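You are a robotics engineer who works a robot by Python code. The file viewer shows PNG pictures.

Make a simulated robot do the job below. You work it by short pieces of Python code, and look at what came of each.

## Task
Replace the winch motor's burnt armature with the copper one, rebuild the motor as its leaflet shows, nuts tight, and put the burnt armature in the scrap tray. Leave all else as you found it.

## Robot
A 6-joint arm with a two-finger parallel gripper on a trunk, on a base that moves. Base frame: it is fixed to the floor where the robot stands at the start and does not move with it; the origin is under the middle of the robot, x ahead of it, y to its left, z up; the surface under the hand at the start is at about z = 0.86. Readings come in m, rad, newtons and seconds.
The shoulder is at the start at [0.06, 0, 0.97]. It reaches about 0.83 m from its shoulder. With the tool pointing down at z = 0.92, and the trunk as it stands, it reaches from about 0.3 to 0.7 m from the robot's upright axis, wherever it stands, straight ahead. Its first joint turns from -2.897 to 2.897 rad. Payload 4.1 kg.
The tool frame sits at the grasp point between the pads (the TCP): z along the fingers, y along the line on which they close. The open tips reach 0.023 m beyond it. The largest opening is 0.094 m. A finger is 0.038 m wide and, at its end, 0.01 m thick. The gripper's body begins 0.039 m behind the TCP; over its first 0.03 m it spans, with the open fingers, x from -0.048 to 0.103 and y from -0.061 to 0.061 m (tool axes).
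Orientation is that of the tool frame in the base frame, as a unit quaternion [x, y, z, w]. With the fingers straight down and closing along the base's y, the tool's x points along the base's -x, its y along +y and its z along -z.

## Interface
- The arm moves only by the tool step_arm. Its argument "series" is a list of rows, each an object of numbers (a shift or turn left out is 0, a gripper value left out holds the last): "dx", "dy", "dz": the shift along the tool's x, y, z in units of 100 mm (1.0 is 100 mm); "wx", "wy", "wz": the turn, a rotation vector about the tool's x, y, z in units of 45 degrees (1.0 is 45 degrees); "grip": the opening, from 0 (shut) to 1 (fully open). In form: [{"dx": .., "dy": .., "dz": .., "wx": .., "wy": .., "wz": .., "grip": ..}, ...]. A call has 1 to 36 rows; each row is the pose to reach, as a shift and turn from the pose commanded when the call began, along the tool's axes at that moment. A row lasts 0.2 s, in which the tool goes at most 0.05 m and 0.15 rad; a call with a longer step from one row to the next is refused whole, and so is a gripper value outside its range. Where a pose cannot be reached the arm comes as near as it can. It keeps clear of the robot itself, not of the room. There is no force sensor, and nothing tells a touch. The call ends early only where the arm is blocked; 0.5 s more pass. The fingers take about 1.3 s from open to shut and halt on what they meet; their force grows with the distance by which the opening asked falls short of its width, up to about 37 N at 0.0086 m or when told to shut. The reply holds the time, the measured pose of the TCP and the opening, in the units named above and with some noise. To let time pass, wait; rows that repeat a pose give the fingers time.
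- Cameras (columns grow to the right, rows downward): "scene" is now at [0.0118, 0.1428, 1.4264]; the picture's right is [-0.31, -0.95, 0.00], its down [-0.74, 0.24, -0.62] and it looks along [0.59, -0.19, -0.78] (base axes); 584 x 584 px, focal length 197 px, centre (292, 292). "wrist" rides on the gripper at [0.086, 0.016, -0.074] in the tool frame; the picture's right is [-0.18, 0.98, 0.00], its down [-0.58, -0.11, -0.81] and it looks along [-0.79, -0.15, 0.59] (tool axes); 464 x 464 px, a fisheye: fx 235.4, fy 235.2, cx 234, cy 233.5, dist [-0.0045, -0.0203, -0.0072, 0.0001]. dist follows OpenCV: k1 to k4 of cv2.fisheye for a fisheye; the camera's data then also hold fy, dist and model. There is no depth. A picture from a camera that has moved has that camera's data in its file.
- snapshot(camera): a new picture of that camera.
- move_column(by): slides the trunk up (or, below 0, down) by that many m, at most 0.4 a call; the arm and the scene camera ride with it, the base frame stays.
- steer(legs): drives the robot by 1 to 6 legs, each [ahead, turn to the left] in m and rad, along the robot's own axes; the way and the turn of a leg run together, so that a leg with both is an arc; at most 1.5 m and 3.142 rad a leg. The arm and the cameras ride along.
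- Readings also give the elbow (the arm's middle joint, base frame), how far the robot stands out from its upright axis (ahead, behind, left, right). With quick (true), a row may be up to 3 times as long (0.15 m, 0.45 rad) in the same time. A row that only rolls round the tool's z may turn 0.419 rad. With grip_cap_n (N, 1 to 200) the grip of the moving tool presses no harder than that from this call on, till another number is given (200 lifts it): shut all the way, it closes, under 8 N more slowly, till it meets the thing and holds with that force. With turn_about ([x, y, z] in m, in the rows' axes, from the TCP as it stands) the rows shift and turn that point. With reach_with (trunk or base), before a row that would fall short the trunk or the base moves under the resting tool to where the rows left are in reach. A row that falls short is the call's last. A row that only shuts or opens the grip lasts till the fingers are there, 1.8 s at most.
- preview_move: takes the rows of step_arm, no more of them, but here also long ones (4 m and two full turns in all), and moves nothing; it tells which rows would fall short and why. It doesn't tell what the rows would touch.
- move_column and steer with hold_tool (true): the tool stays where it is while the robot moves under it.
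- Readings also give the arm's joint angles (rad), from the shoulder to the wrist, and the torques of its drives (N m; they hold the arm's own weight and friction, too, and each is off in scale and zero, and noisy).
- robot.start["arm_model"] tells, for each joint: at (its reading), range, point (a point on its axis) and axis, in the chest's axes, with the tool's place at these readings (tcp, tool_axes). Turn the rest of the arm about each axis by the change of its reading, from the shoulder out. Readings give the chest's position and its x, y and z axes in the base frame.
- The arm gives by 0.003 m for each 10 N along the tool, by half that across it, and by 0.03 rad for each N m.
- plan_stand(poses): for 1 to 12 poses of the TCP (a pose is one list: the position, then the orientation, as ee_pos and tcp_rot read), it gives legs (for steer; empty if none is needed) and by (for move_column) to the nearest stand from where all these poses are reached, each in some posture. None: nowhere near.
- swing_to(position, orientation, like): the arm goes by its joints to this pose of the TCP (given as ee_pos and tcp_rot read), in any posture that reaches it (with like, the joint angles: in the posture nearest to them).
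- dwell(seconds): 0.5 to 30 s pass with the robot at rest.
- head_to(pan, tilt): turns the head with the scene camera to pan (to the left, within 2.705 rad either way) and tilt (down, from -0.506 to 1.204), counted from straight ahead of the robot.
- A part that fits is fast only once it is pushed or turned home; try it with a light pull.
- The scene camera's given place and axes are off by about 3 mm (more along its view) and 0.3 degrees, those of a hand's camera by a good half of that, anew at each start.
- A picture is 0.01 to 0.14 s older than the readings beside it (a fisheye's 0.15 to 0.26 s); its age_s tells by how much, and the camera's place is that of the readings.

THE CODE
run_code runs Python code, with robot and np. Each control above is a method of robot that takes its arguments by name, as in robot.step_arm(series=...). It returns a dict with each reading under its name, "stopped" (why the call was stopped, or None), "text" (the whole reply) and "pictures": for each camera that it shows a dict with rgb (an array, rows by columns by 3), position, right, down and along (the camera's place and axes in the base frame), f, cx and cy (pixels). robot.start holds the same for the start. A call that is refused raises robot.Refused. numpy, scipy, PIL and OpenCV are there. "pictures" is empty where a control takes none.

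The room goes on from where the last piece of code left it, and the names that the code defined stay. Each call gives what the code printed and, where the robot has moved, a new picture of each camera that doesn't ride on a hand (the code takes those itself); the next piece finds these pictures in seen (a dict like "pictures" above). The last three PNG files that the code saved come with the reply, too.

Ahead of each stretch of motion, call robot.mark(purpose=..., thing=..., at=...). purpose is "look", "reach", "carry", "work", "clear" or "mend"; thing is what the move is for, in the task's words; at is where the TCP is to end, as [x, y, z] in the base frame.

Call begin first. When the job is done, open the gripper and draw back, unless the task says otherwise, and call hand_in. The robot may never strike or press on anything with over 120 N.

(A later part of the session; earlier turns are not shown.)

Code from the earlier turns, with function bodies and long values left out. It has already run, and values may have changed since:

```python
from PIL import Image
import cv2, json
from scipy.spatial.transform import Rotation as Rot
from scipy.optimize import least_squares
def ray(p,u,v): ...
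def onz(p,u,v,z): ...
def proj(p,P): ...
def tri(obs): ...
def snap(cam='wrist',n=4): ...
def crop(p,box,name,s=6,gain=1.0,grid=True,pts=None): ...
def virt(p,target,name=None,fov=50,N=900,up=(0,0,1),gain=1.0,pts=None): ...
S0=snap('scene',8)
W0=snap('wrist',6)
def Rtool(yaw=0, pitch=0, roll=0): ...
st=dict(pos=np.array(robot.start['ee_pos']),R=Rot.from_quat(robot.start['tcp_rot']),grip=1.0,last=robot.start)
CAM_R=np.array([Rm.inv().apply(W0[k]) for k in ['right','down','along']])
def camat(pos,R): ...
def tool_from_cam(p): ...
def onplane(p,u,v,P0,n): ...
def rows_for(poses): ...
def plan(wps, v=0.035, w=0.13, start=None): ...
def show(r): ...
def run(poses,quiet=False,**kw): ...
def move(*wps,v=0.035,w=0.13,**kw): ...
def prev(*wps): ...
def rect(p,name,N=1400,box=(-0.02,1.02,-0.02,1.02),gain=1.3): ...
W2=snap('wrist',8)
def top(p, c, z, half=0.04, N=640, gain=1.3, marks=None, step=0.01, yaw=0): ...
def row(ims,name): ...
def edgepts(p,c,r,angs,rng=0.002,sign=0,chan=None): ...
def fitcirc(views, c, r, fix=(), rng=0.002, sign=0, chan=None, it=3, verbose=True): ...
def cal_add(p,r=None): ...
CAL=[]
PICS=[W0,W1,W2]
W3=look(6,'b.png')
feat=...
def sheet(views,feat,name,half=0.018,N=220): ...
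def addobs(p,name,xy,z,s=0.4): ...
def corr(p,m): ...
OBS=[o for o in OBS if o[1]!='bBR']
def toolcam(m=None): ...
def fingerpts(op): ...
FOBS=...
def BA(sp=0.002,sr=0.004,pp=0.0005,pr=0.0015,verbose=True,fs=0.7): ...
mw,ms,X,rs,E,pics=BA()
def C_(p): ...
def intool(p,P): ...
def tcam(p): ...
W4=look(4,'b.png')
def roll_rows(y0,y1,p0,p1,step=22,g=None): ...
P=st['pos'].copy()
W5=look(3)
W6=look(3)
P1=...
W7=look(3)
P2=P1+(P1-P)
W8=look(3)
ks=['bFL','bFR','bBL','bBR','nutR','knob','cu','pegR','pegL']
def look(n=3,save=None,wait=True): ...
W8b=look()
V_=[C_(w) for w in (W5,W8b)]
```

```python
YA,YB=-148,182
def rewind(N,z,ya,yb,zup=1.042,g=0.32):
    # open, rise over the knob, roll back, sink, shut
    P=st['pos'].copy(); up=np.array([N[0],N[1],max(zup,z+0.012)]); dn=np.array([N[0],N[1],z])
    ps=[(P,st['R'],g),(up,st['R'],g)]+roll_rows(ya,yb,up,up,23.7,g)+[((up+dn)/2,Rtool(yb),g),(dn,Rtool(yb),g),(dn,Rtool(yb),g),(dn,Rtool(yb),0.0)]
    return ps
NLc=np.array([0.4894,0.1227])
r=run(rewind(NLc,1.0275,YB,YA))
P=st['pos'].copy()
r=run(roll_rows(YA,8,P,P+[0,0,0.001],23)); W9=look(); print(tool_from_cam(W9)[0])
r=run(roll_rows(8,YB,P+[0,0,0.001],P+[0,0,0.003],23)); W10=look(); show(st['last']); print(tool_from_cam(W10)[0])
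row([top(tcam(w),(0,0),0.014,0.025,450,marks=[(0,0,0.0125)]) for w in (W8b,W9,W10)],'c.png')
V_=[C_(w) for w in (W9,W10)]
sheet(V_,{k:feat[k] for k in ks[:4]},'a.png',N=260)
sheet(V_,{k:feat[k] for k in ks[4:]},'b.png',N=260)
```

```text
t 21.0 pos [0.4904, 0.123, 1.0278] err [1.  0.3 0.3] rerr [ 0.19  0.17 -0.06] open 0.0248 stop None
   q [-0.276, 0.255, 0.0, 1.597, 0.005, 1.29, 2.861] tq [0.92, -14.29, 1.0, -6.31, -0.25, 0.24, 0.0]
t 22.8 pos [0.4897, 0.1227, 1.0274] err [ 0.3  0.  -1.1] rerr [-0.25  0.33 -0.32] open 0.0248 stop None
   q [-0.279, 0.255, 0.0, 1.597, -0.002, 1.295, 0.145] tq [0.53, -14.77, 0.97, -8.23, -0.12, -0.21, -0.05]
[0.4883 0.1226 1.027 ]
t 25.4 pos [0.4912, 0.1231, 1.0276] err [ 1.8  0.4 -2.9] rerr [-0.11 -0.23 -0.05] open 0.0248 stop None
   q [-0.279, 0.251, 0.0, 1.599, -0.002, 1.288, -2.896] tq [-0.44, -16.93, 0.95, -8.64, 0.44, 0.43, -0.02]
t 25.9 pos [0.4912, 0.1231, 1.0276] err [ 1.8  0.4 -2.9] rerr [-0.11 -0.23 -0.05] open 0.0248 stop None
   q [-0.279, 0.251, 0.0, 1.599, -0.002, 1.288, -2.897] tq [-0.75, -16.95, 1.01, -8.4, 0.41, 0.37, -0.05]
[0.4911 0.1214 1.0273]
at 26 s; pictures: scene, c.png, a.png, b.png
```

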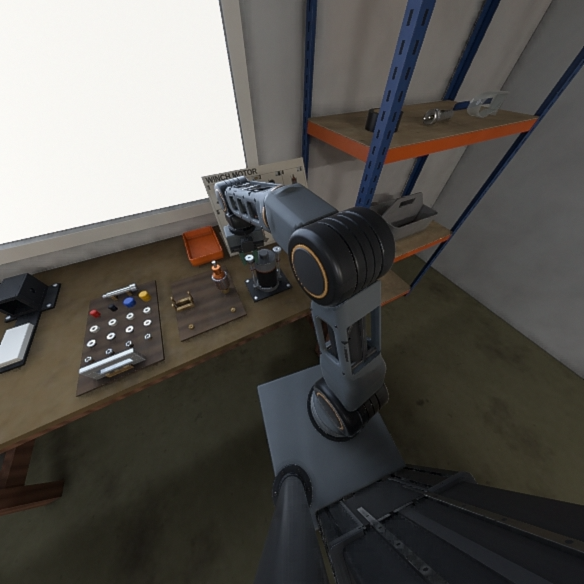

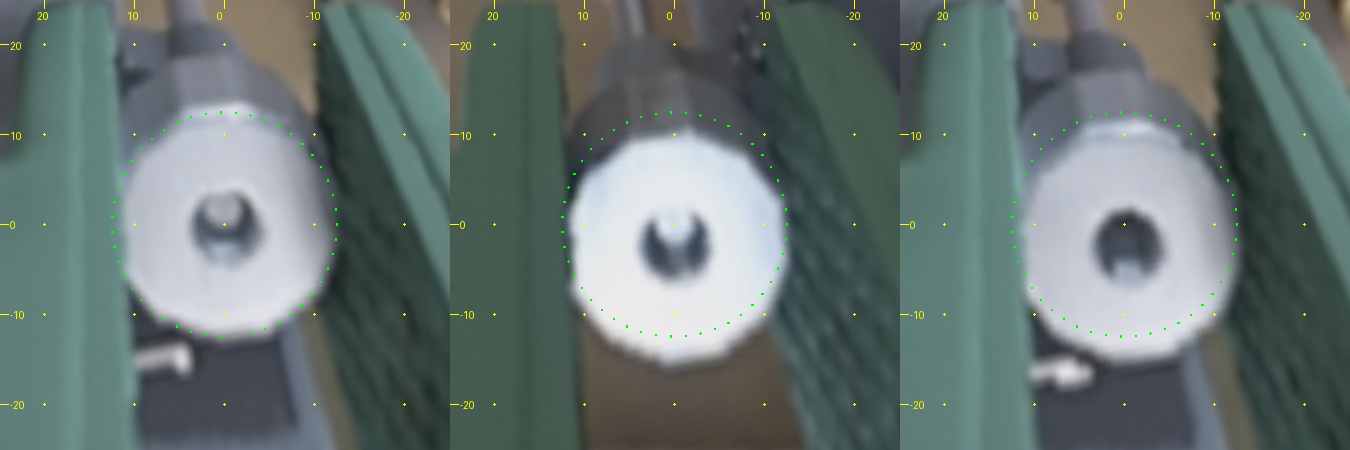

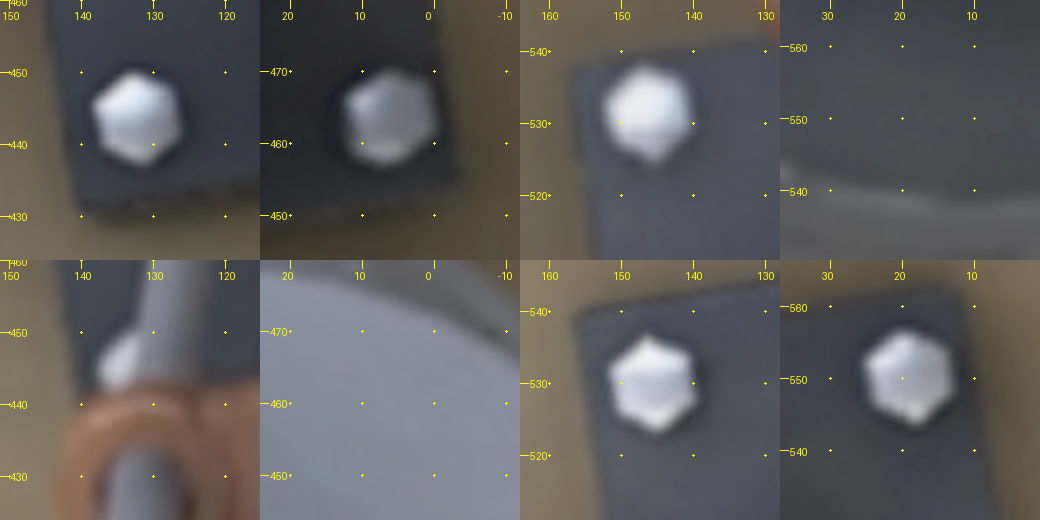

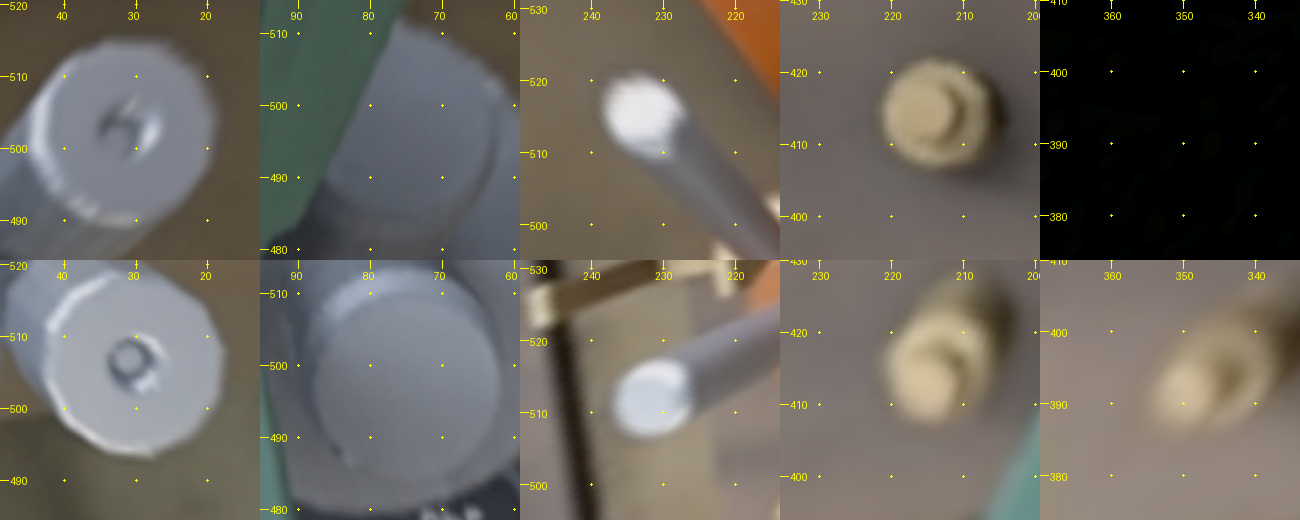

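```python
from scipy import ndimage as ndi
def patch(q,c,half,N):
    t=np.linspace(half,-half,N); X_,Y_=np.meshgrid(c[0]+t,c[1]+t,indexing='ij')
    m=proj(q,np.stack([X_,Y_,np.full_like(X_,c[2])],-1)).astype(np.float32)
    return cv2.remap(q['rgb'].astype(np.float32),m[...,0],m[...,1],cv2.INTER_CUBIC),X_,Y_
def bolt(q,c):
    uv=proj(q,c)
    if np.hypot(uv[0]-234,uv[1]-233.5)>240 or uv.min()<6 or uv.max()>458: return None
    img,X_,Y_=patch(q,c,0.012,97); g=img.mean(2); rr=np.hypot(X_-c[0],Y_-c[1])
    bg=np.percentile(g[(rr>0.008)&(rr<0.0105)],35); fg=np.percentile(g[rr<0.0045],30)
    if fg<bg*1.35+5: return None
    m=(g>bg+0.5*(fg-bg))&(img[...,2]>img[...,0]*0.92)&(img[...,1]<1.15*img[...,0]+4)
    lab,n=ndi.label(m); 
    if lab[48,48]==0: return None
    m=ndi.binary_fill_holes(lab==lab[48,48]); A=m.sum()*0.25**2
    cx,cy=X_[m].mean(),Y_[m].mean(); rm=np.hypot(X_[m]-cx,Y_[m]-cy).max()
    if not(85<A<140) or rm>0.0078: return None
    return proj(q,[cx,cy,c[2]])
def addm(p,d,s=0.5,q=None):
    q=q or C_(p)
    for k,xy in d.items():
        u,v=proj(q,[xy[0]/1000,xy[1]/1000,feat[k][2]]); OBS.append((p,k,u,v,s))
BOLTS=['bFL','bFR','bBL','bBR']
OBS=[o for o in OBS if not(o[1] in BOLTS and o[0].get('model'))]
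def addbolts(p,q=None):
    got=[]
    for k in BOLTS:
        b=bolt(q or C_(p),np.array(feat[k]))
        if b is not None: OBS.append((p,k,b[0],b[1],0.3)); got.append(k)
    return got
for p in (W0,W2,W3,W5,W6,W7,W8b,W9,W10): print(addbolts(p))
addm(W5,dict(nutR=(505.7,31),cu=(511.5,230.8),pegR=(413,214.5),pegL=(391,348.7)))
addm(W8b,dict(nutR=(506,32.2),cu=(511,233.5),pegR=(412,217.3),pegL=(390,352),knob=(496.5,76.5)))
addm(W9,dict(nutR=(503,31),cu=(516,233),pegR=(414.3,215.5)))
addm(W10,dict(nutR=(506,30),cu=(511.5,232),pegR=(412,215.3),pegL=(391,350.5),knob=(497.2,74.8)))
addm(W6,dict(pegR=(412.2,211.8)))
addm(W7,dict(nutR=(507,31.8),knob=(499.5,77),pegR=(410.8,213.2),pegL=(383.5,346)))
for p in (W2,W3,W4,W6,W7): p['stale']=True
def BA(sp=0.002,sr=0.004,pp=0.0007,pr=0.002,verbose=True,fs=0.7):
    names=sorted({o[1] for o in OBS}); pics=[]
    for o in OBS:
        if not any(o[0] is q for q in pics): pics.append(o[0])
    pi=np.array([next(i for i,q in enumerate(pics) if q is o[0]) for o in OBS]); ni=np.array([names.index(o[1]) for o in OBS])
    UV=np.array([o[2:4] for o in OBS]); SS=np.array([o[4] for o in OBS])
    K=np.array([6. if p.get('stale') else 1. for p in pics])[:,None]
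    x0=np.concatenate([np.zeros(15),np.array([feat[k] for k in names]).ravel(),np.zeros(6*len(pics))])
    def res(x):
        mw,ms,fg=x[:6],x[6:12],x[12:15];X=x[15:15+3*len(names)].reshape(-1,3);E=x[15+3*len(names):].reshape(-1,6)
        o=np.zeros((len(OBS),2))
        for i,(p,e) in enumerate(zip(pics,E)):
            q=corr(p,(mw if p.get('model') else ms)+e); k=pi==i
            o[k]=(proj(q,X[ni[k]])-UV[k])/SS[k,None]
        tc=toolcam(mw)
        f=[(proj(tc,[a*(0.019+fg[1]),b*(op/2+fg[0]),0.023+fg[2]])-[u,v])/fs for a,b,op,u,v in FOBS]
        return np.concatenate([np.ravel(o),np.ravel(f),mw[:3]/sp,mw[3:6]/sr,ms[:3]/0.003,ms[3:6]/0.005,fg/[0.002,0.0005,0.0004],(E[:,:3]/pp/K).ravel(),(E[:,3:]/pr/K).ravel()])
    s=least_squares(res,x0,x_scale=0.001,loss='soft_l1',f_scale=2.0); x=s.x
    cov=np.linalg.pinv(s.jac.T@s.jac); sd=np.sqrt(np.abs(np.diag(cov)))
    X=x[15:15+3*len(names)].reshape(-1,3); E=x[15+3*len(names):].reshape(-1,6)
    if verbose:
        print('cost',2*s.cost,'n',2*len(OBS)); print('wrist',x[:6]*1000,'sd',sd[:6]*1000); print('scene',x[6:12]*1000,'finger',x[12:15]*1000)
        for i,k in enumerate(names): print(k,np.round(X[i]*1000,1),np.round(sd[15+3*i:18+3*i]*1000,1))
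        rs=s.fun[:2*len(OBS)].reshape(-1,2); print('worst',[(OBS[i][1],int(pi[i]),np.round(rs[i],1).tolist()) for i in np.argsort(-np.abs(rs).max(1))[:4]])
    for p,e in zip(pics,E):
        p['E']=e
        if verbose and p.get('model') and 'cmd' in p and not p.get('stale'):
            pos,R=tool_from_cam(corr(p,e)); print('  vis-cmd',np.round((pos-p['cmd'][0])*1000,1),np.round((R*p['cmd'][1].inv()).as_rotvec(degrees=True),2),' read-cmd',np.round((tool_from_cam(p)[0]-p['cmd'][0])*1000,1))
    return x[:6],x[6:12],dict(zip(names,X))
MW,MS,X=BA(); feat.update({k:tuple(v) for k,v in X.items()})
def C_(p): return corr(p,(MW if p.get('model') else MS)+p.get('E',0))
```

```text
['bFL', 'bFR']
['bFL', 'bFR', 'bBL']
['bFL', 'bBL', 'bBR']
['bFL', 'bBL', 'bBR']
['bFL', 'bBL']
['bFL']
['bBL', 'bBR']
['bFL', 'bFR', 'bBL']
['bBL', 'bBR']
cost 46.21232502826311 n 118
wrist [ 1.6628 -0.16    2.5701 -1.4221  1.666  -0.4033] sd [0.3538 0.4609 0.7891 2.1555 2.5254 1.9254]
scene [ 2.4143  1.7783  1.0399 -3.2281  2.4416  2.4674] finger [ 0.9624 -0.7042 -0.093 ]
bBL [530.6 146.1 869.7] [0.5 0.5 1.3]
bBR [550.3  19.9 869.7] [0.6 1.4 2.8]
bFL [443.7 132.6 869.9] [0.5 0.5 1.2]
bFR [463.2   6.  869.2] [0.7 0.6 1.2]
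cu [ 513.4  229.4 1006.4] [0.6 0.8 0.7]
knob [ 497.2   75.9 1016.1] [0.5 0.5 0.7]
nutL [ 490.1  121.7 1013.1] [0.5 0.5 0.8]
nutR [ 504.3   29.5 1012.8] [0.5 0.6 0.7]
pegL [392.5 350.5 878.5] [2.  2.9 2.5]
pegR [414.4 215.3 879.8] [0.8 0.9 1.4]
worst [('knob', 1, [-1.3, -0.5]), ('pegR', 4, [-0.4, 1.0]), ('pegR', 2, [0.1, -0.9]), ('pegR', 1, [-0.9, -0.1])]
  vis-cmd [ 0.6 -0.8 -0.4] [-0.03  0.05  0.16]  read-cmd [ 0.7 -1.3 -0.5]
  vis-cmd [ 0.4 -0.5 -1.3] [-0.02  0.28  0.44]  read-cmd [ 0.3  0.2 -1.5]
  vis-cmd [-0.7 -0.3 -1.7] [-0.11  0.27 -0.25]  read-cmd [-1.1 -0.1 -1.5]
  vis-cmd [ 1.3 -0.4 -3.2] [-0.21 -0.14  0.07]  read-cmd [ 1.7 -1.3 -3.2]
at 26 s; pictures: none, as the robot has not moved
```

```python
def unscrew(N,z0,nmax,ya,yb,pitch=0.00115,lift=0.004):
    z=z0
    for i in range(nmax):
        ps=rewind(N,z,yb,ya); r=run(ps,quiet=True)
        if r['stopped']: return z
        op=r['opening']; P=st['pos'].copy()
        ps=roll_rows(ya,yb,P,P+[0,0,0.0025],23.7); ps.append((P+[0,0,lift],ps[-1][1],0.0))
        r=run(ps,quiet=True); w=look(2); r=st['last']
        ze=(r['ee_pos'][2]+tool_from_cam(w)[0][2])/2-st['pos'][2]
        print(i,'z',round(z,4),'open',op,r['opening'],'zerr',round(ze*1000,1),'tq',r['joint torques'])
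        z+=pitch
        if ze>-0.0014 or r['stopped']: break
    return z
NLc=np.array([0.4898,0.1222]); k0=len(PICS)
zL=unscrew(NLc,1.0292,2,YA,YB)
row([top(tcam(w),(0,0),0.014,0.025,450,marks=[(0,0,0.0125)]) for w in PICS[k0:]],'a.png')
Image.fromarray(PICS[-1]['rgb'][::-1,::-1]).resize((928,928),Image.BICUBIC).save('b.png')
```

```text
0 z 1.0292 open 0.0243 0.0243 zerr -4.3 tq [1.06, -19.27, 1.08, -10.28, -0.4, 0.22, 0.0]
1 z 1.0303 open 0.0246 0.0246 zerr -4.7 tq [0.14, -19.53, 0.97, -11.27, 0.0, -0.3, 0.06]
at 44 s; pictures: scene, a.png, b.png
```

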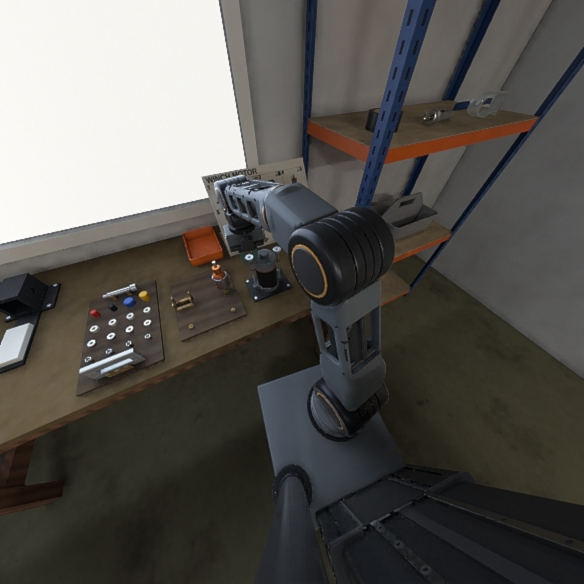

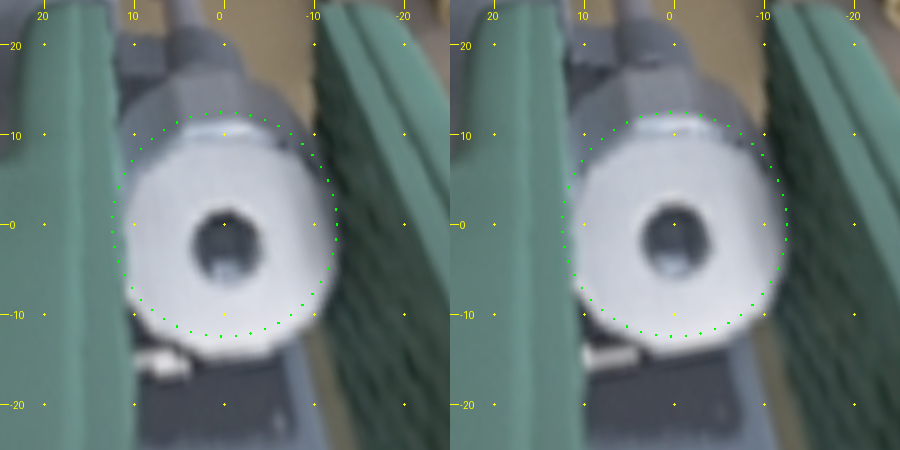

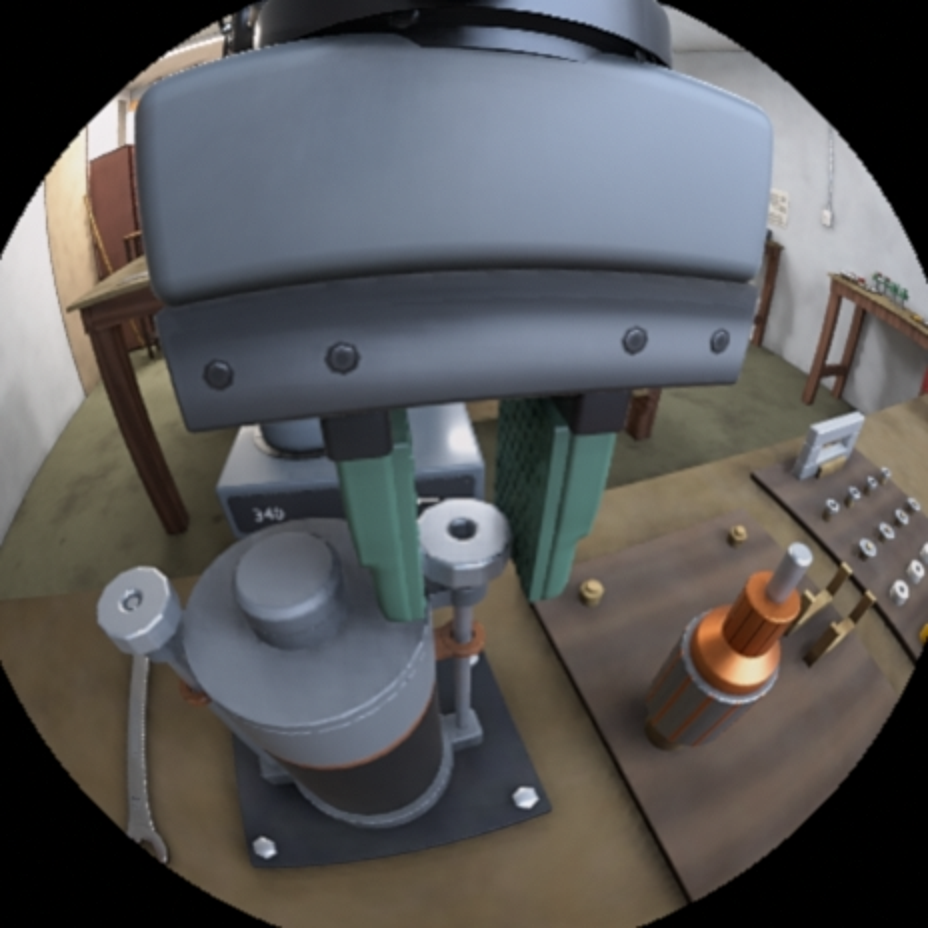

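```python
def locate(p,extra=None,verbose=True,pp=0.0007,pr=0.002,keys=None):
    q=corr(p,MW); ob=[]
    for k in keys or BOLTS:
        b=bolt(q,np.array(feat[k]))
        if b is not None: ob.append((np.array(feat[k]),b,0.3))
    ob+=extra or []
    def res(e):
        q=corr(p,MW+e); return np.concatenate([np.ravel([(proj(q,P)-uv)/s for P,uv,s in ob]),e[:3]/pp,e[3:]/pr])
    s=least_squares(res,np.zeros(6),x_scale=0.001); p['E']=s.x
    pos,R=tool_from_cam(corr(p,s.x)); p['vis']=(pos,R)
    if verbose: print('located with',len(ob),'cost %.1f'%(2*s.cost),'pos',np.round(pos*1000,1),'vis-cmd',np.round((pos-p['cmd'][0])*1000,1),np.round((R*p['cmd'][1].inv()).as_rotvec(degrees=True),2))
    return pos,R
ims=[]
for w in [W5,W8b,W10]+PICS[k0:]:
    locate(w); ims.append(top(C_(w),(0.493,0.112),1.0,0.03,380))
row(ims[:3],'a.png'); row(ims[2:],'b.png')
```

```text
located with 3 cost 0.8 pos [ 489.6  121.9 1026.4] vis-cmd [ 0.6 -0.8 -0.6] [-0.05  0.03  0.18]
located with 2 cost 1.3 pos [ 489.4  122.2 1027.1] vis-cmd [ 0.4 -0.5 -1.5] [-0.02  0.26  0.43]
located with 2 cost 1.4 pos [ 490.8  122.1 1027.3] vis-cmd [ 1.4 -0.6 -3.2] [-0.16 -0.12  0.06]
located with 2 cost 1.4 pos [ 490.4  122.2 1028. ] vis-cmd [ 0.6  0.  -5.2] [-0.28  0.02  0.11]
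located with 2 cost 0.9 pos [ 490.3  122.3 1029.7] vis-cmd [ 0.5  0.1 -4.7] [-0.33  0.14 -0.05]
at 44 s; pictures: a.png, b.png
```

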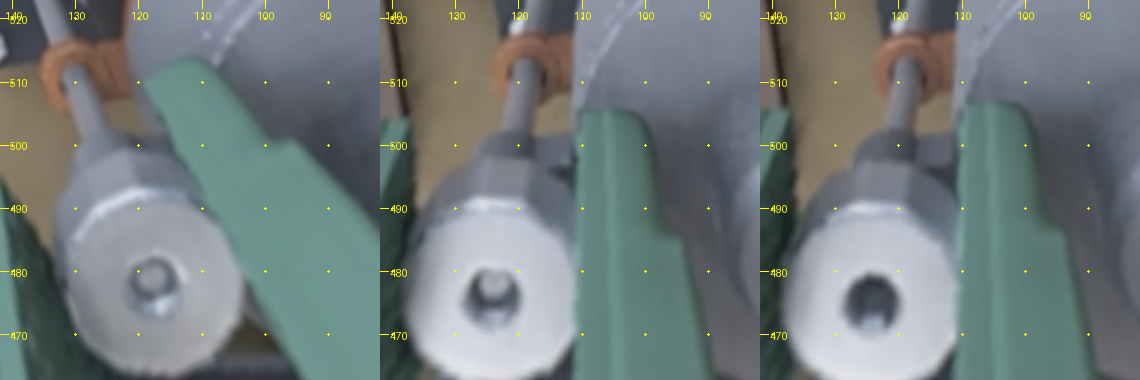

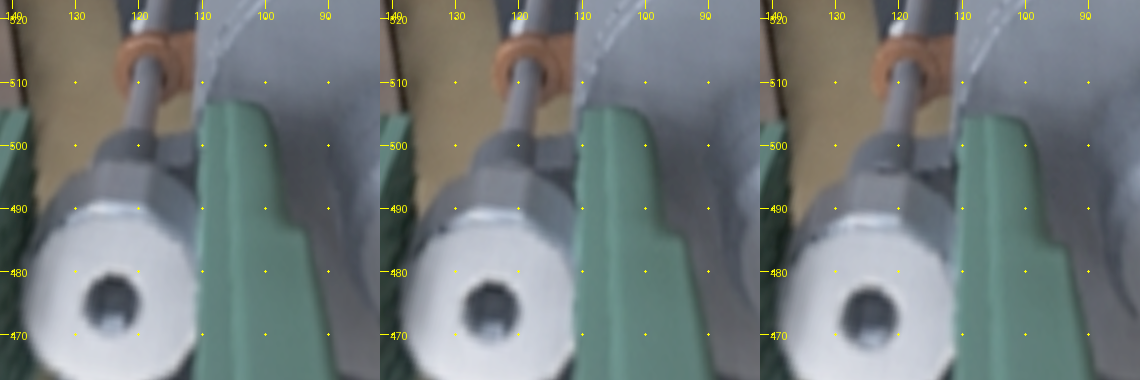

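```python
def unscrew(N,z0,nmax,ya,yb,pitch=0.00075,lift=0.003):
    z=z0
    for i in range(nmax):
        ps=rewind(N,z,yb,ya); P=np.array([N[0],N[1],z])
        ps+=roll_rows(ya,yb,P,P+[0,0,lift],23.7,0.0)
        r=run(ps,quiet=True)
        if r['stopped']: return z
        w=snap('wrist',1)
        ze=(r['ee_pos'][2]+tool_from_cam(w)[0][2])/2-st['pos'][2]
        print(i,'t',r['clock'],'z',round(z,4),'open',r['opening'],'zerr',round(ze*1000,1),'tq',r['joint torques'])
        z+=pitch
        if ze>-0.0015 or r['joint torques'][1]+r['joint torques'][3]>-23.2: break
    return z
NLc=np.array([0.4898,0.1222])
zL=unscrew(NLc,1.0308,4,YA,YB)
w=look(save='b.png'); locate(w)
row([top(C_(w),(0.493,0.112),1.0,0.035,500),top(tcam(w),(0,0),0.014,0.025,500,marks=[(0,0,0.0125)])],'a.png')
```

```text
0 t 51.8 z 1.0308 open 0.0242 zerr -1.0 tq [0.56, -13.81, 1.0, -7.57, -0.18, -0.21, 0.06]
located with 2 cost 4.5 pos [ 490.7  121.6 1033.2] vis-cmd [ 0.9 -0.6 -0.6] [-0.15 -0.01  0.01]
at 52 s; pictures: scene, b.png, a.png
```

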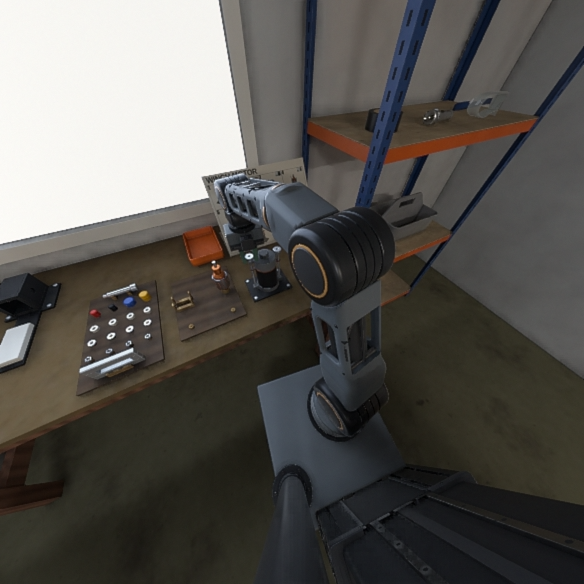

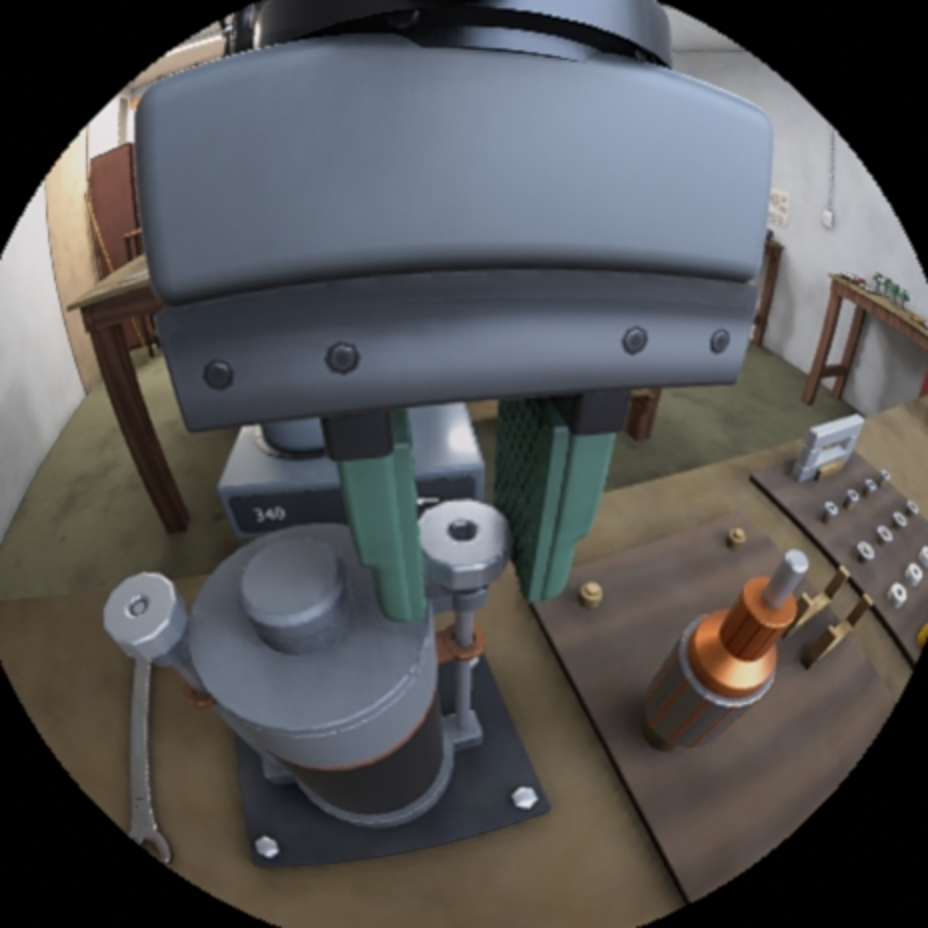

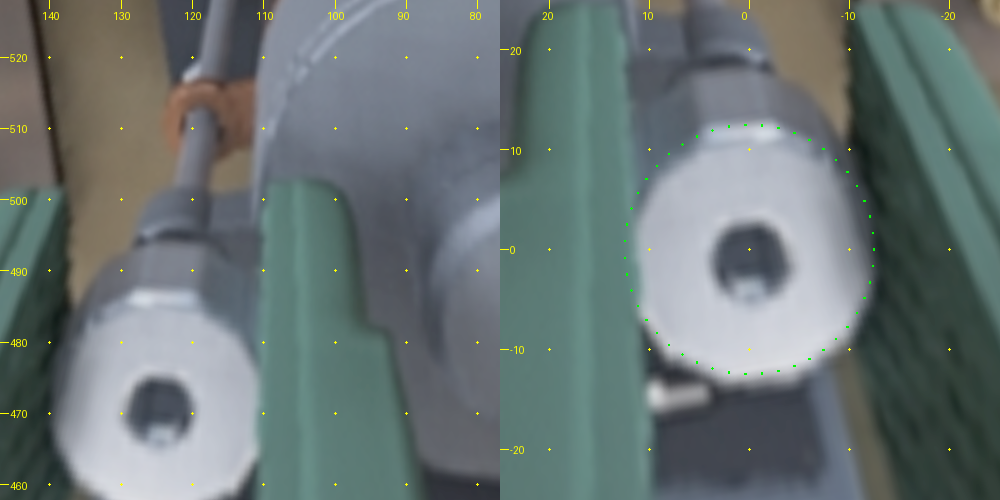

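```python
row([top(C_(W0),(0.55,-0.08),0.86,0.26,700,step=0.05),top(corr(S0,MS),(0.58,0.15),0.86,0.36,700,step=0.05)],'a.png')
row([top(C_(W9),(0.53,0.30),0.866,0.16,650,step=0.02),top(C_(w),(0.53,0.30),0.866,0.16,650,step=0.02)],'b.png')
```

```text
at 52 s; pictures: a.png, b.png
```

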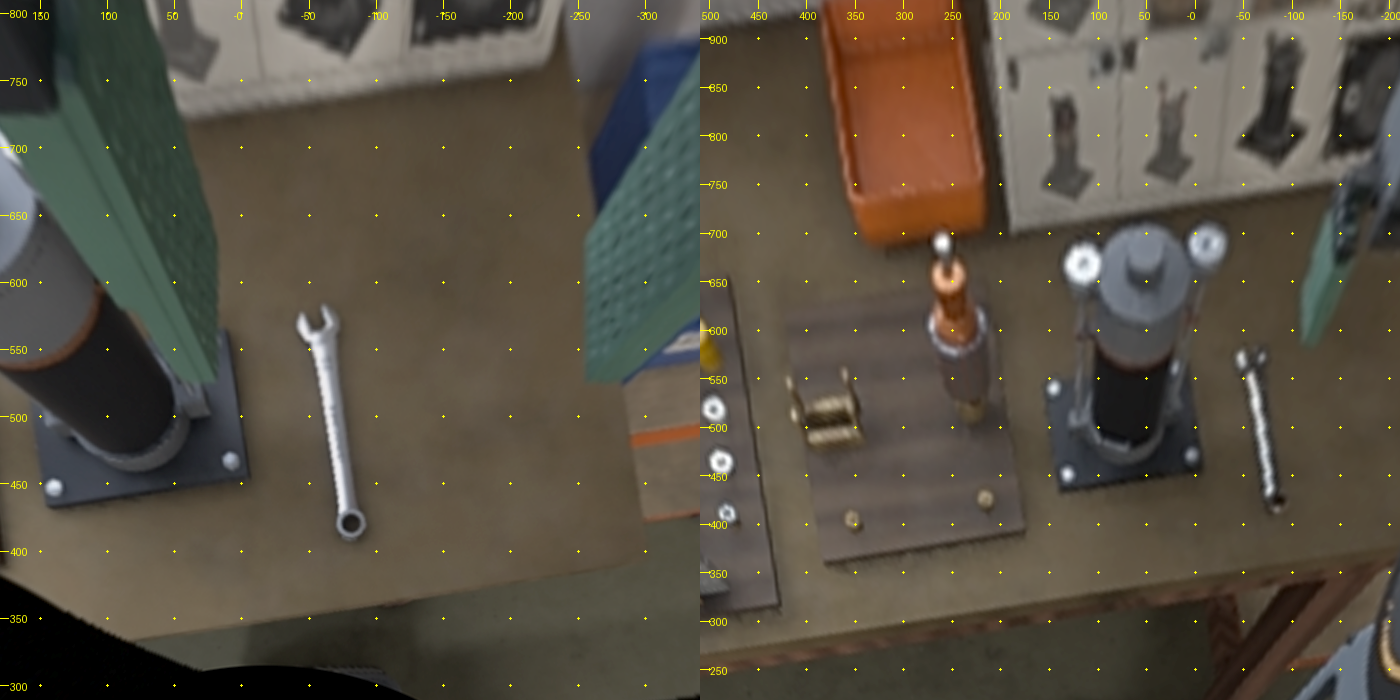

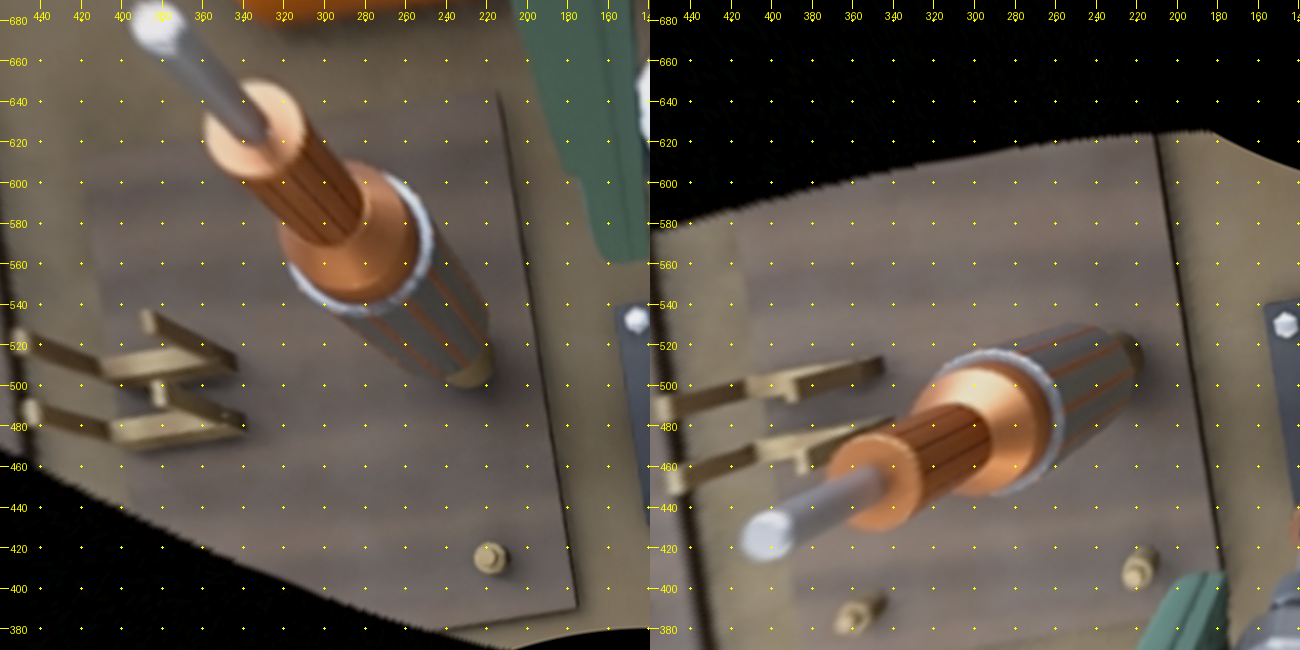

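```python
def yaw_of(R):
    x=R.apply([-1,0,0]); return np.degrees(np.arctan2(x[1],x[0]))
st['yaw']=182
def arc(dest,yaw=None,zc=None,up=0.02,down=0.02,g=None,v=0.042,w=8.3,y0=None,slow=0.012,via=None,gfrac=(0.0,0.7)):
    """rise straight by `up`, travel at height zc on a rounded path while turning, come straight down the last `down`"""
    P0=st['pos'].copy(); P1=np.array(dest,float); y0=st['yaw'] if y0 is None else y0; yaw=y0 if yaw is None else yaw
    g0=st['grip']; g=g0 if g is None else g
    zc=max(P0[2]+up,P1[2]+down,zc or 0)
    A=P0+[0,0,up]; B=P1+[0,0,down]; A2=np.array([A[0],A[1],zc]); B2=np.array([B[0],B[1],zc])
    d=B2-A2; L=np.linalg.norm(d); u=d/max(L,1e-9)
    ra=min(zc-A[2],L/2,0.06); rb=min(zc-B[2],L/2,0.06)
    t=np.linspace(0,1,30)[:,None]
    bez=lambda a,b,c:(1-t)**2*a+2*t*(1-t)*b+t**2*c
    pts=np.vstack([A,bez(A2-[0,0,ra],A2,A2+u*ra),bez(B2-u*rb,B2,B2-[0,0,rb]),B])
    s=np.r_[0,np.cumsum(np.linalg.norm(np.diff(pts,axis=0),axis=1))]+np.arange(len(pts))*1e-9
    n=int(max(np.ceil(s[-1]/v*1.15),np.ceil(abs(yaw-y0)/w),2))
    out=[]
    nu=int(np.ceil(up/slow-1e-6))
    for i in range(1,nu+1): out.append((P0+[0,0,up*i/nu],Rtool(y0),g0))
    for i in range(1,n+1):
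        f=i/n; e=f-0.15*np.sin(2*np.pi*f)/(2*np.pi)
        P=np.array([np.interp(e*s[-1],s,pts[:,k]) for k in range(3)])
        gf=np.clip((f-gfrac[0])/(gfrac[1]-gfrac[0]),0,1)
        out.append((P,Rtool(y0+(yaw-y0)*f),g0+(g-g0)*gf))
    nd=int(np.ceil(down/slow-1e-6))
    for i in range(1,nd+1): out.append((B-[0,0,down*i/nd],Rtool(yaw),g))
    st['yaw']=yaw
    return out
PARK=dict(nutL=np.array([0.455,-0.140]),nutR=np.array([0.510,-0.130]))
robot.mark(purpose='carry',thing='left nut',at=[*PARK['nutL'],0.884])
r=run(arc([*PARK['nutL'],0.892],yaw=8,zc=1.075,up=0.02,down=0.03))
w=look(save='b.png')
row([top(tcam(w),(0,0),0.014,0.025,500,marks=[(0,0,0.0125)]),top(C_(w),(0.45,-0.1),0.86,0.06,500)],'a.png')
```

```text
t 57.9 pos [0.4562, -0.1411, 0.891] err [ 1.2 -1.1 -1. ] rerr [ 0.1   0.24 -0.09] open 0.0242 stop None
   q [0.342, 0.335, 0.0, 1.918, -0.002, 0.892, -0.48] tq [0.35, -14.62, 1.0, -5.67, 0.03, 0.0, -0.02]
at 58 s; pictures: scene, b.png, a.png
```

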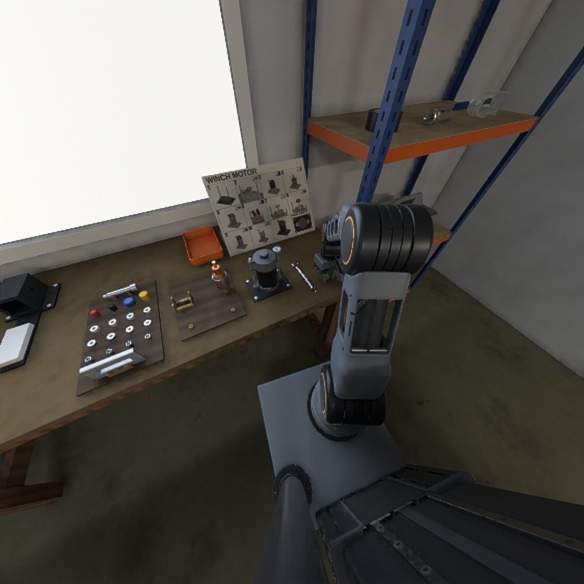

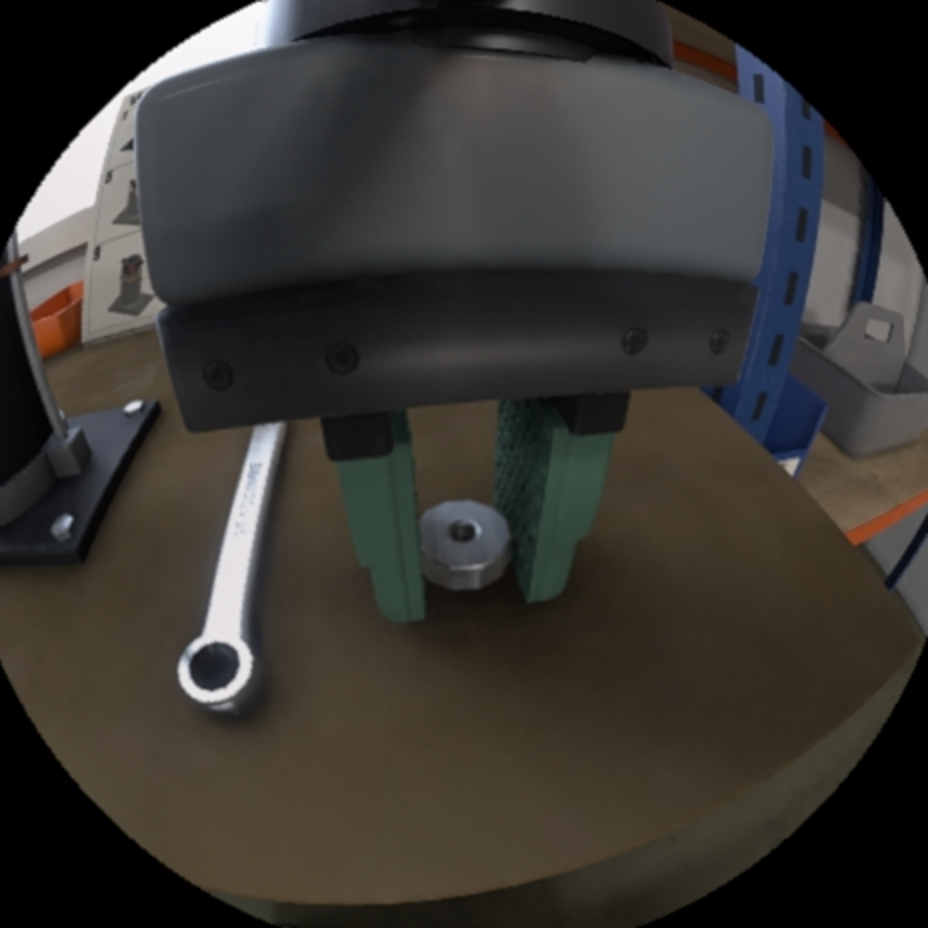

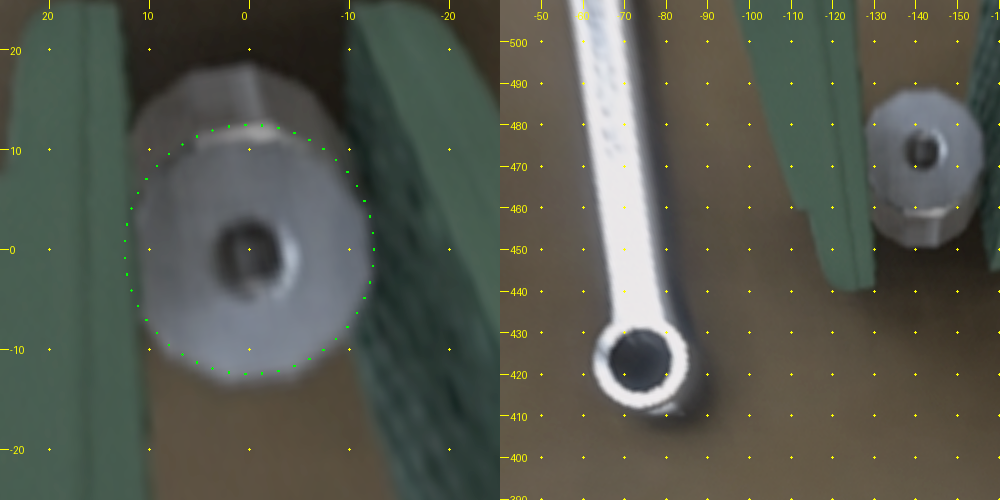

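```python
r=move(dict(p=[*PARK['nutL'],0.8835],n=2,hold=1))
robot.mark(purpose='clear',thing='left nut',at=[*PARK['nutL'],0.91])
r=run([(st['pos'],st['R'],0.34)])
NRc=np.array([0.5040,0.0298])
robot.mark(purpose='reach',thing='right nut',at=[*NRc,1.027])
# joint 7 range at this azimuth
YA2,YB2=-158,172
ps=arc([*NRc,1.043],yaw=YA2,zc=1.075,up=0.02,down=0.012,g=0.32)
for p_,R_,g_ in ps[::2]: print(np.round(p_,3),round(yaw_of(R_)))
```

```text
t 59.1 pos [0.4567, -0.1417, 0.8861] err [ 1.7 -1.7  2.6] rerr [-0.01  0.11 -0.09] open 0.0242 stop None
   q [0.342, 0.346, 0.0, 1.923, -0.002, 0.873, -0.482] tq [-0.08, -12.71, 1.01, -4.6, 0.04, -0.16, 0.04]
t 59.9 pos [0.4562, -0.14, 0.8832] err [ 1.2  0.  -0.3] rerr [0.   0.   0.02] open 0.032 stop None
   q [0.342, 0.349, 0.0, 1.929, -0.002, 0.866, -0.482] tq [0.08, -14.72, 0.98, -5.26, 0.04, 0.15, 0.01]
[ 0.455 -0.14   0.894] 8
[ 0.455 -0.14   0.918] 0
[ 0.455 -0.14   0.948] -17
[ 0.455 -0.14   0.98 ] -34
[ 0.455 -0.14   1.015] -50
[ 0.457 -0.132  1.052] -67
[ 0.466 -0.102  1.073] -83
[ 0.476 -0.066  1.075] -100
[ 0.486 -0.032  1.075] -116
[ 0.495 -0.001  1.075] -133
[0.503 0.026 1.069] -150
[0.504 0.03  1.043] -158
at 60 s; pictures: scene
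```

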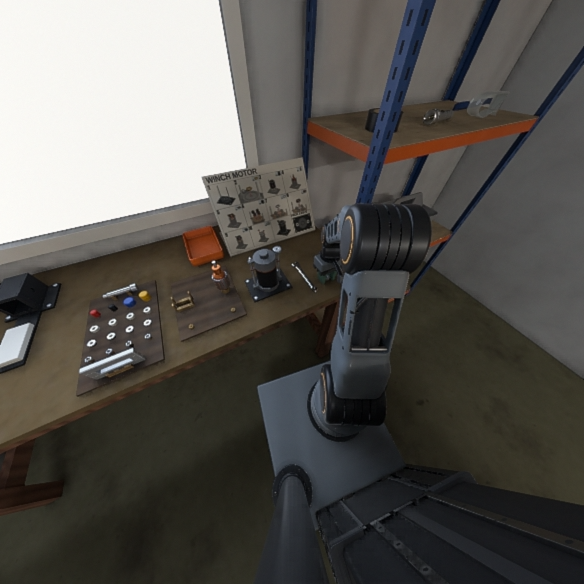

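```python
w0=look(wait=False)
r=run(ps)
w=look(save='b.png'); locate(w)
print(addbolts(w))
row([top(C_(w),(0.504,0.03),1.013,0.025,500,marks=[(*NRc,0.0125)]),top(C_(w),(0.490,0.122),1.0115,0.015,500,step=0.005),top(C_(w0),PARK['nutL'],0.872,0.025,400)],'a.png')
```

```text
t 64.9 pos [0.5064, 0.0296, 1.042] err [ 2.4 -0.2 -1. ] rerr [-0.04  0.22 -0.21] open 0.0307 stop None
   q [-0.07, 0.244, 0.0, 1.567, -0.002, 1.333, 2.831] tq [-0.02, -14.55, 0.83, -6.93, 0.1, 0.04, -0.02]
located with 3 cost 3.9 pos [ 505.5   30.4 1043. ] vis-cmd [1.5 0.6 0. ] [-0.2   0.05 -0.02]
['bFR', 'bBL', 'bBR']
at 65 s; pictures: scene, b.png, a.png
```

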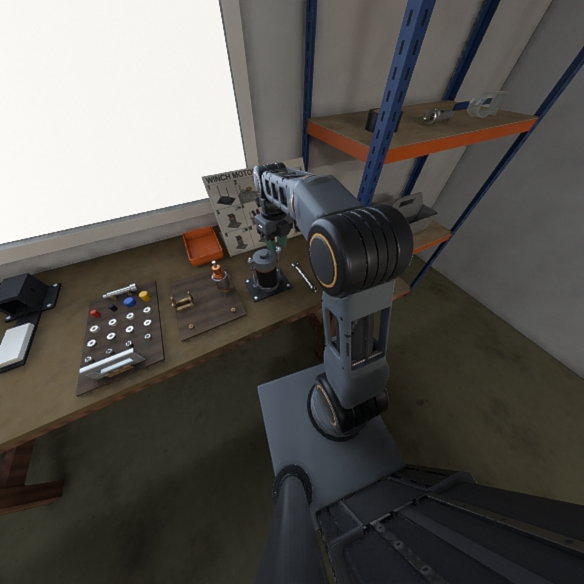

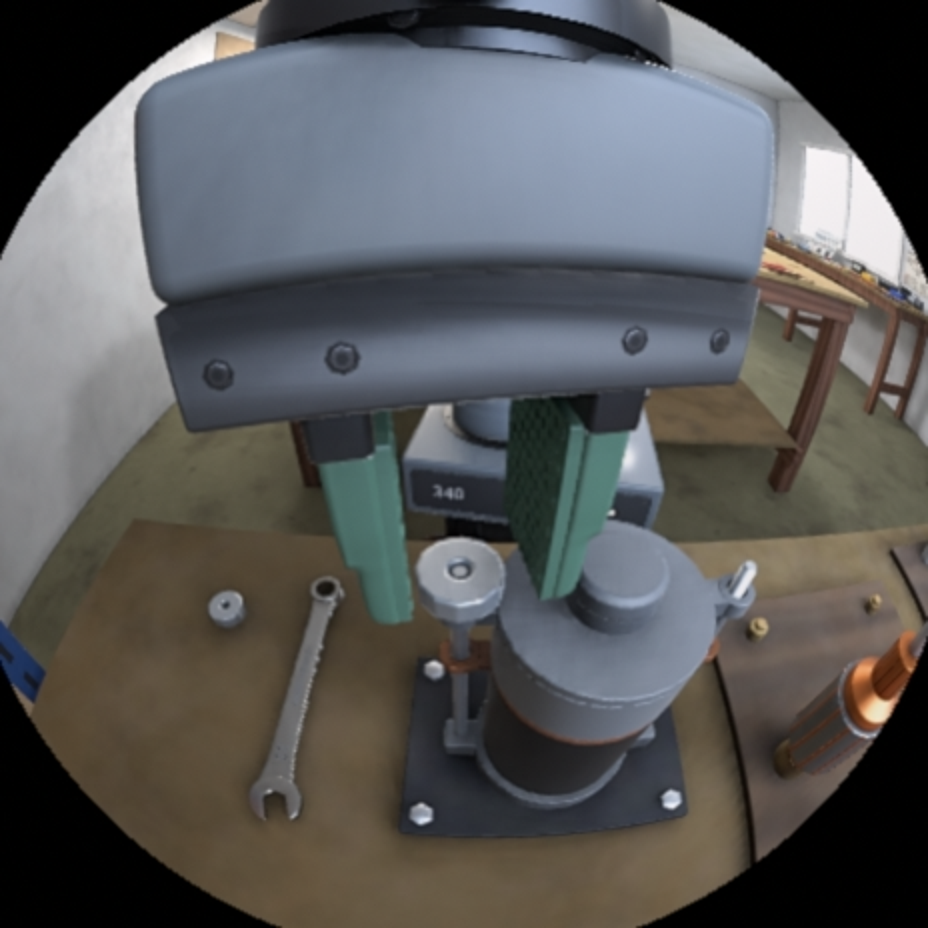

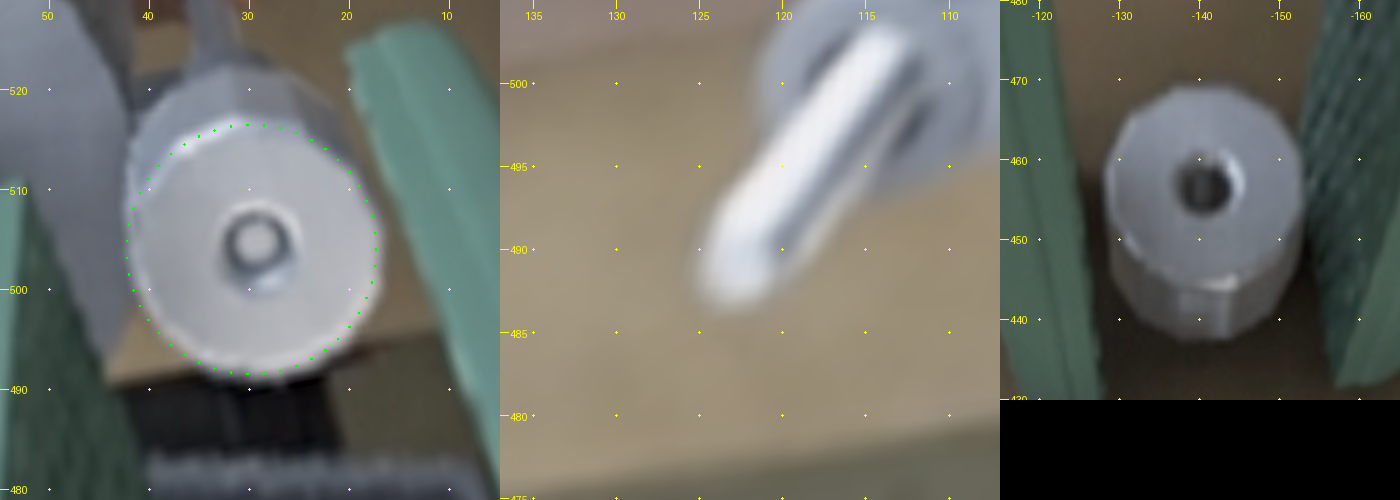

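```python
WR0=w
addm(w,dict(nutR=(503.7,29.0)))
NRc=np.array([0.5032,0.0292])
robot.mark(purpose='work',thing='right nut',at=[*NRc,1.031])
P=np.array([*NRc,1.0275])
ps=plan([dict(p=P,n=2,hold=1),dict(g=0.0)])
ps+=roll_rows(YA2,YA2+42,P,P,14,0.0)+roll_rows(YA2+42,YB2,P,P+[0,0,0.001],23.7,0.0)
r=run(ps)
zR=unscrew(NRc,1.0283,4,YA2,YB2)
st['yaw']=YB2
w=look(save='b.png'); locate(w)
row([top(tcam(w),(0,0),0.014,0.025,500,marks=[(0,0,0.0125)])],'a.png')
```

```text
t 70.5 pos [0.5049, 0.0306, 1.0262] err [ 1.7  1.4 -2.3] rerr [-0.11  0.01  0.2 ] open 0.0243 stop None
   q [-0.066, 0.248, 0.0, 1.607, -0.002, 1.286, -2.939] tq [0.64, -16.28, 1.0, -7.97, -0.4, 0.83, -0.05]
0 t 78.7 z 1.0283 open 0.0239 zerr -4.0 tq [1.11, -17.69, 1.0, -9.47, -0.47, 0.24, -0.01]
1 t 86.7 z 1.0291 open 0.0244 zerr -2.1 tq [1.56, -15.79, 0.97, -9.16, -0.42, -0.13, -0.02]
2 t 95.0 z 1.0298 open 0.0241 zerr -2.0 tq [1.59, -16.59, 0.87, -9.84, -0.44, -0.2, -0.04]
3 t 103.7 z 1.0306 open 0.0239 zerr 0.1 tq [0.13, -13.85, 0.87, -6.79, -0.02, -0.01, 0.06]
located with 3 cost 5.4 pos [ 504.9   28.8 1033.4] vis-cmd [ 1.7 -0.4 -0.2] [-0.35  0.2  -0.17]
at 104 s; pictures: scene, b.png, a.png
```

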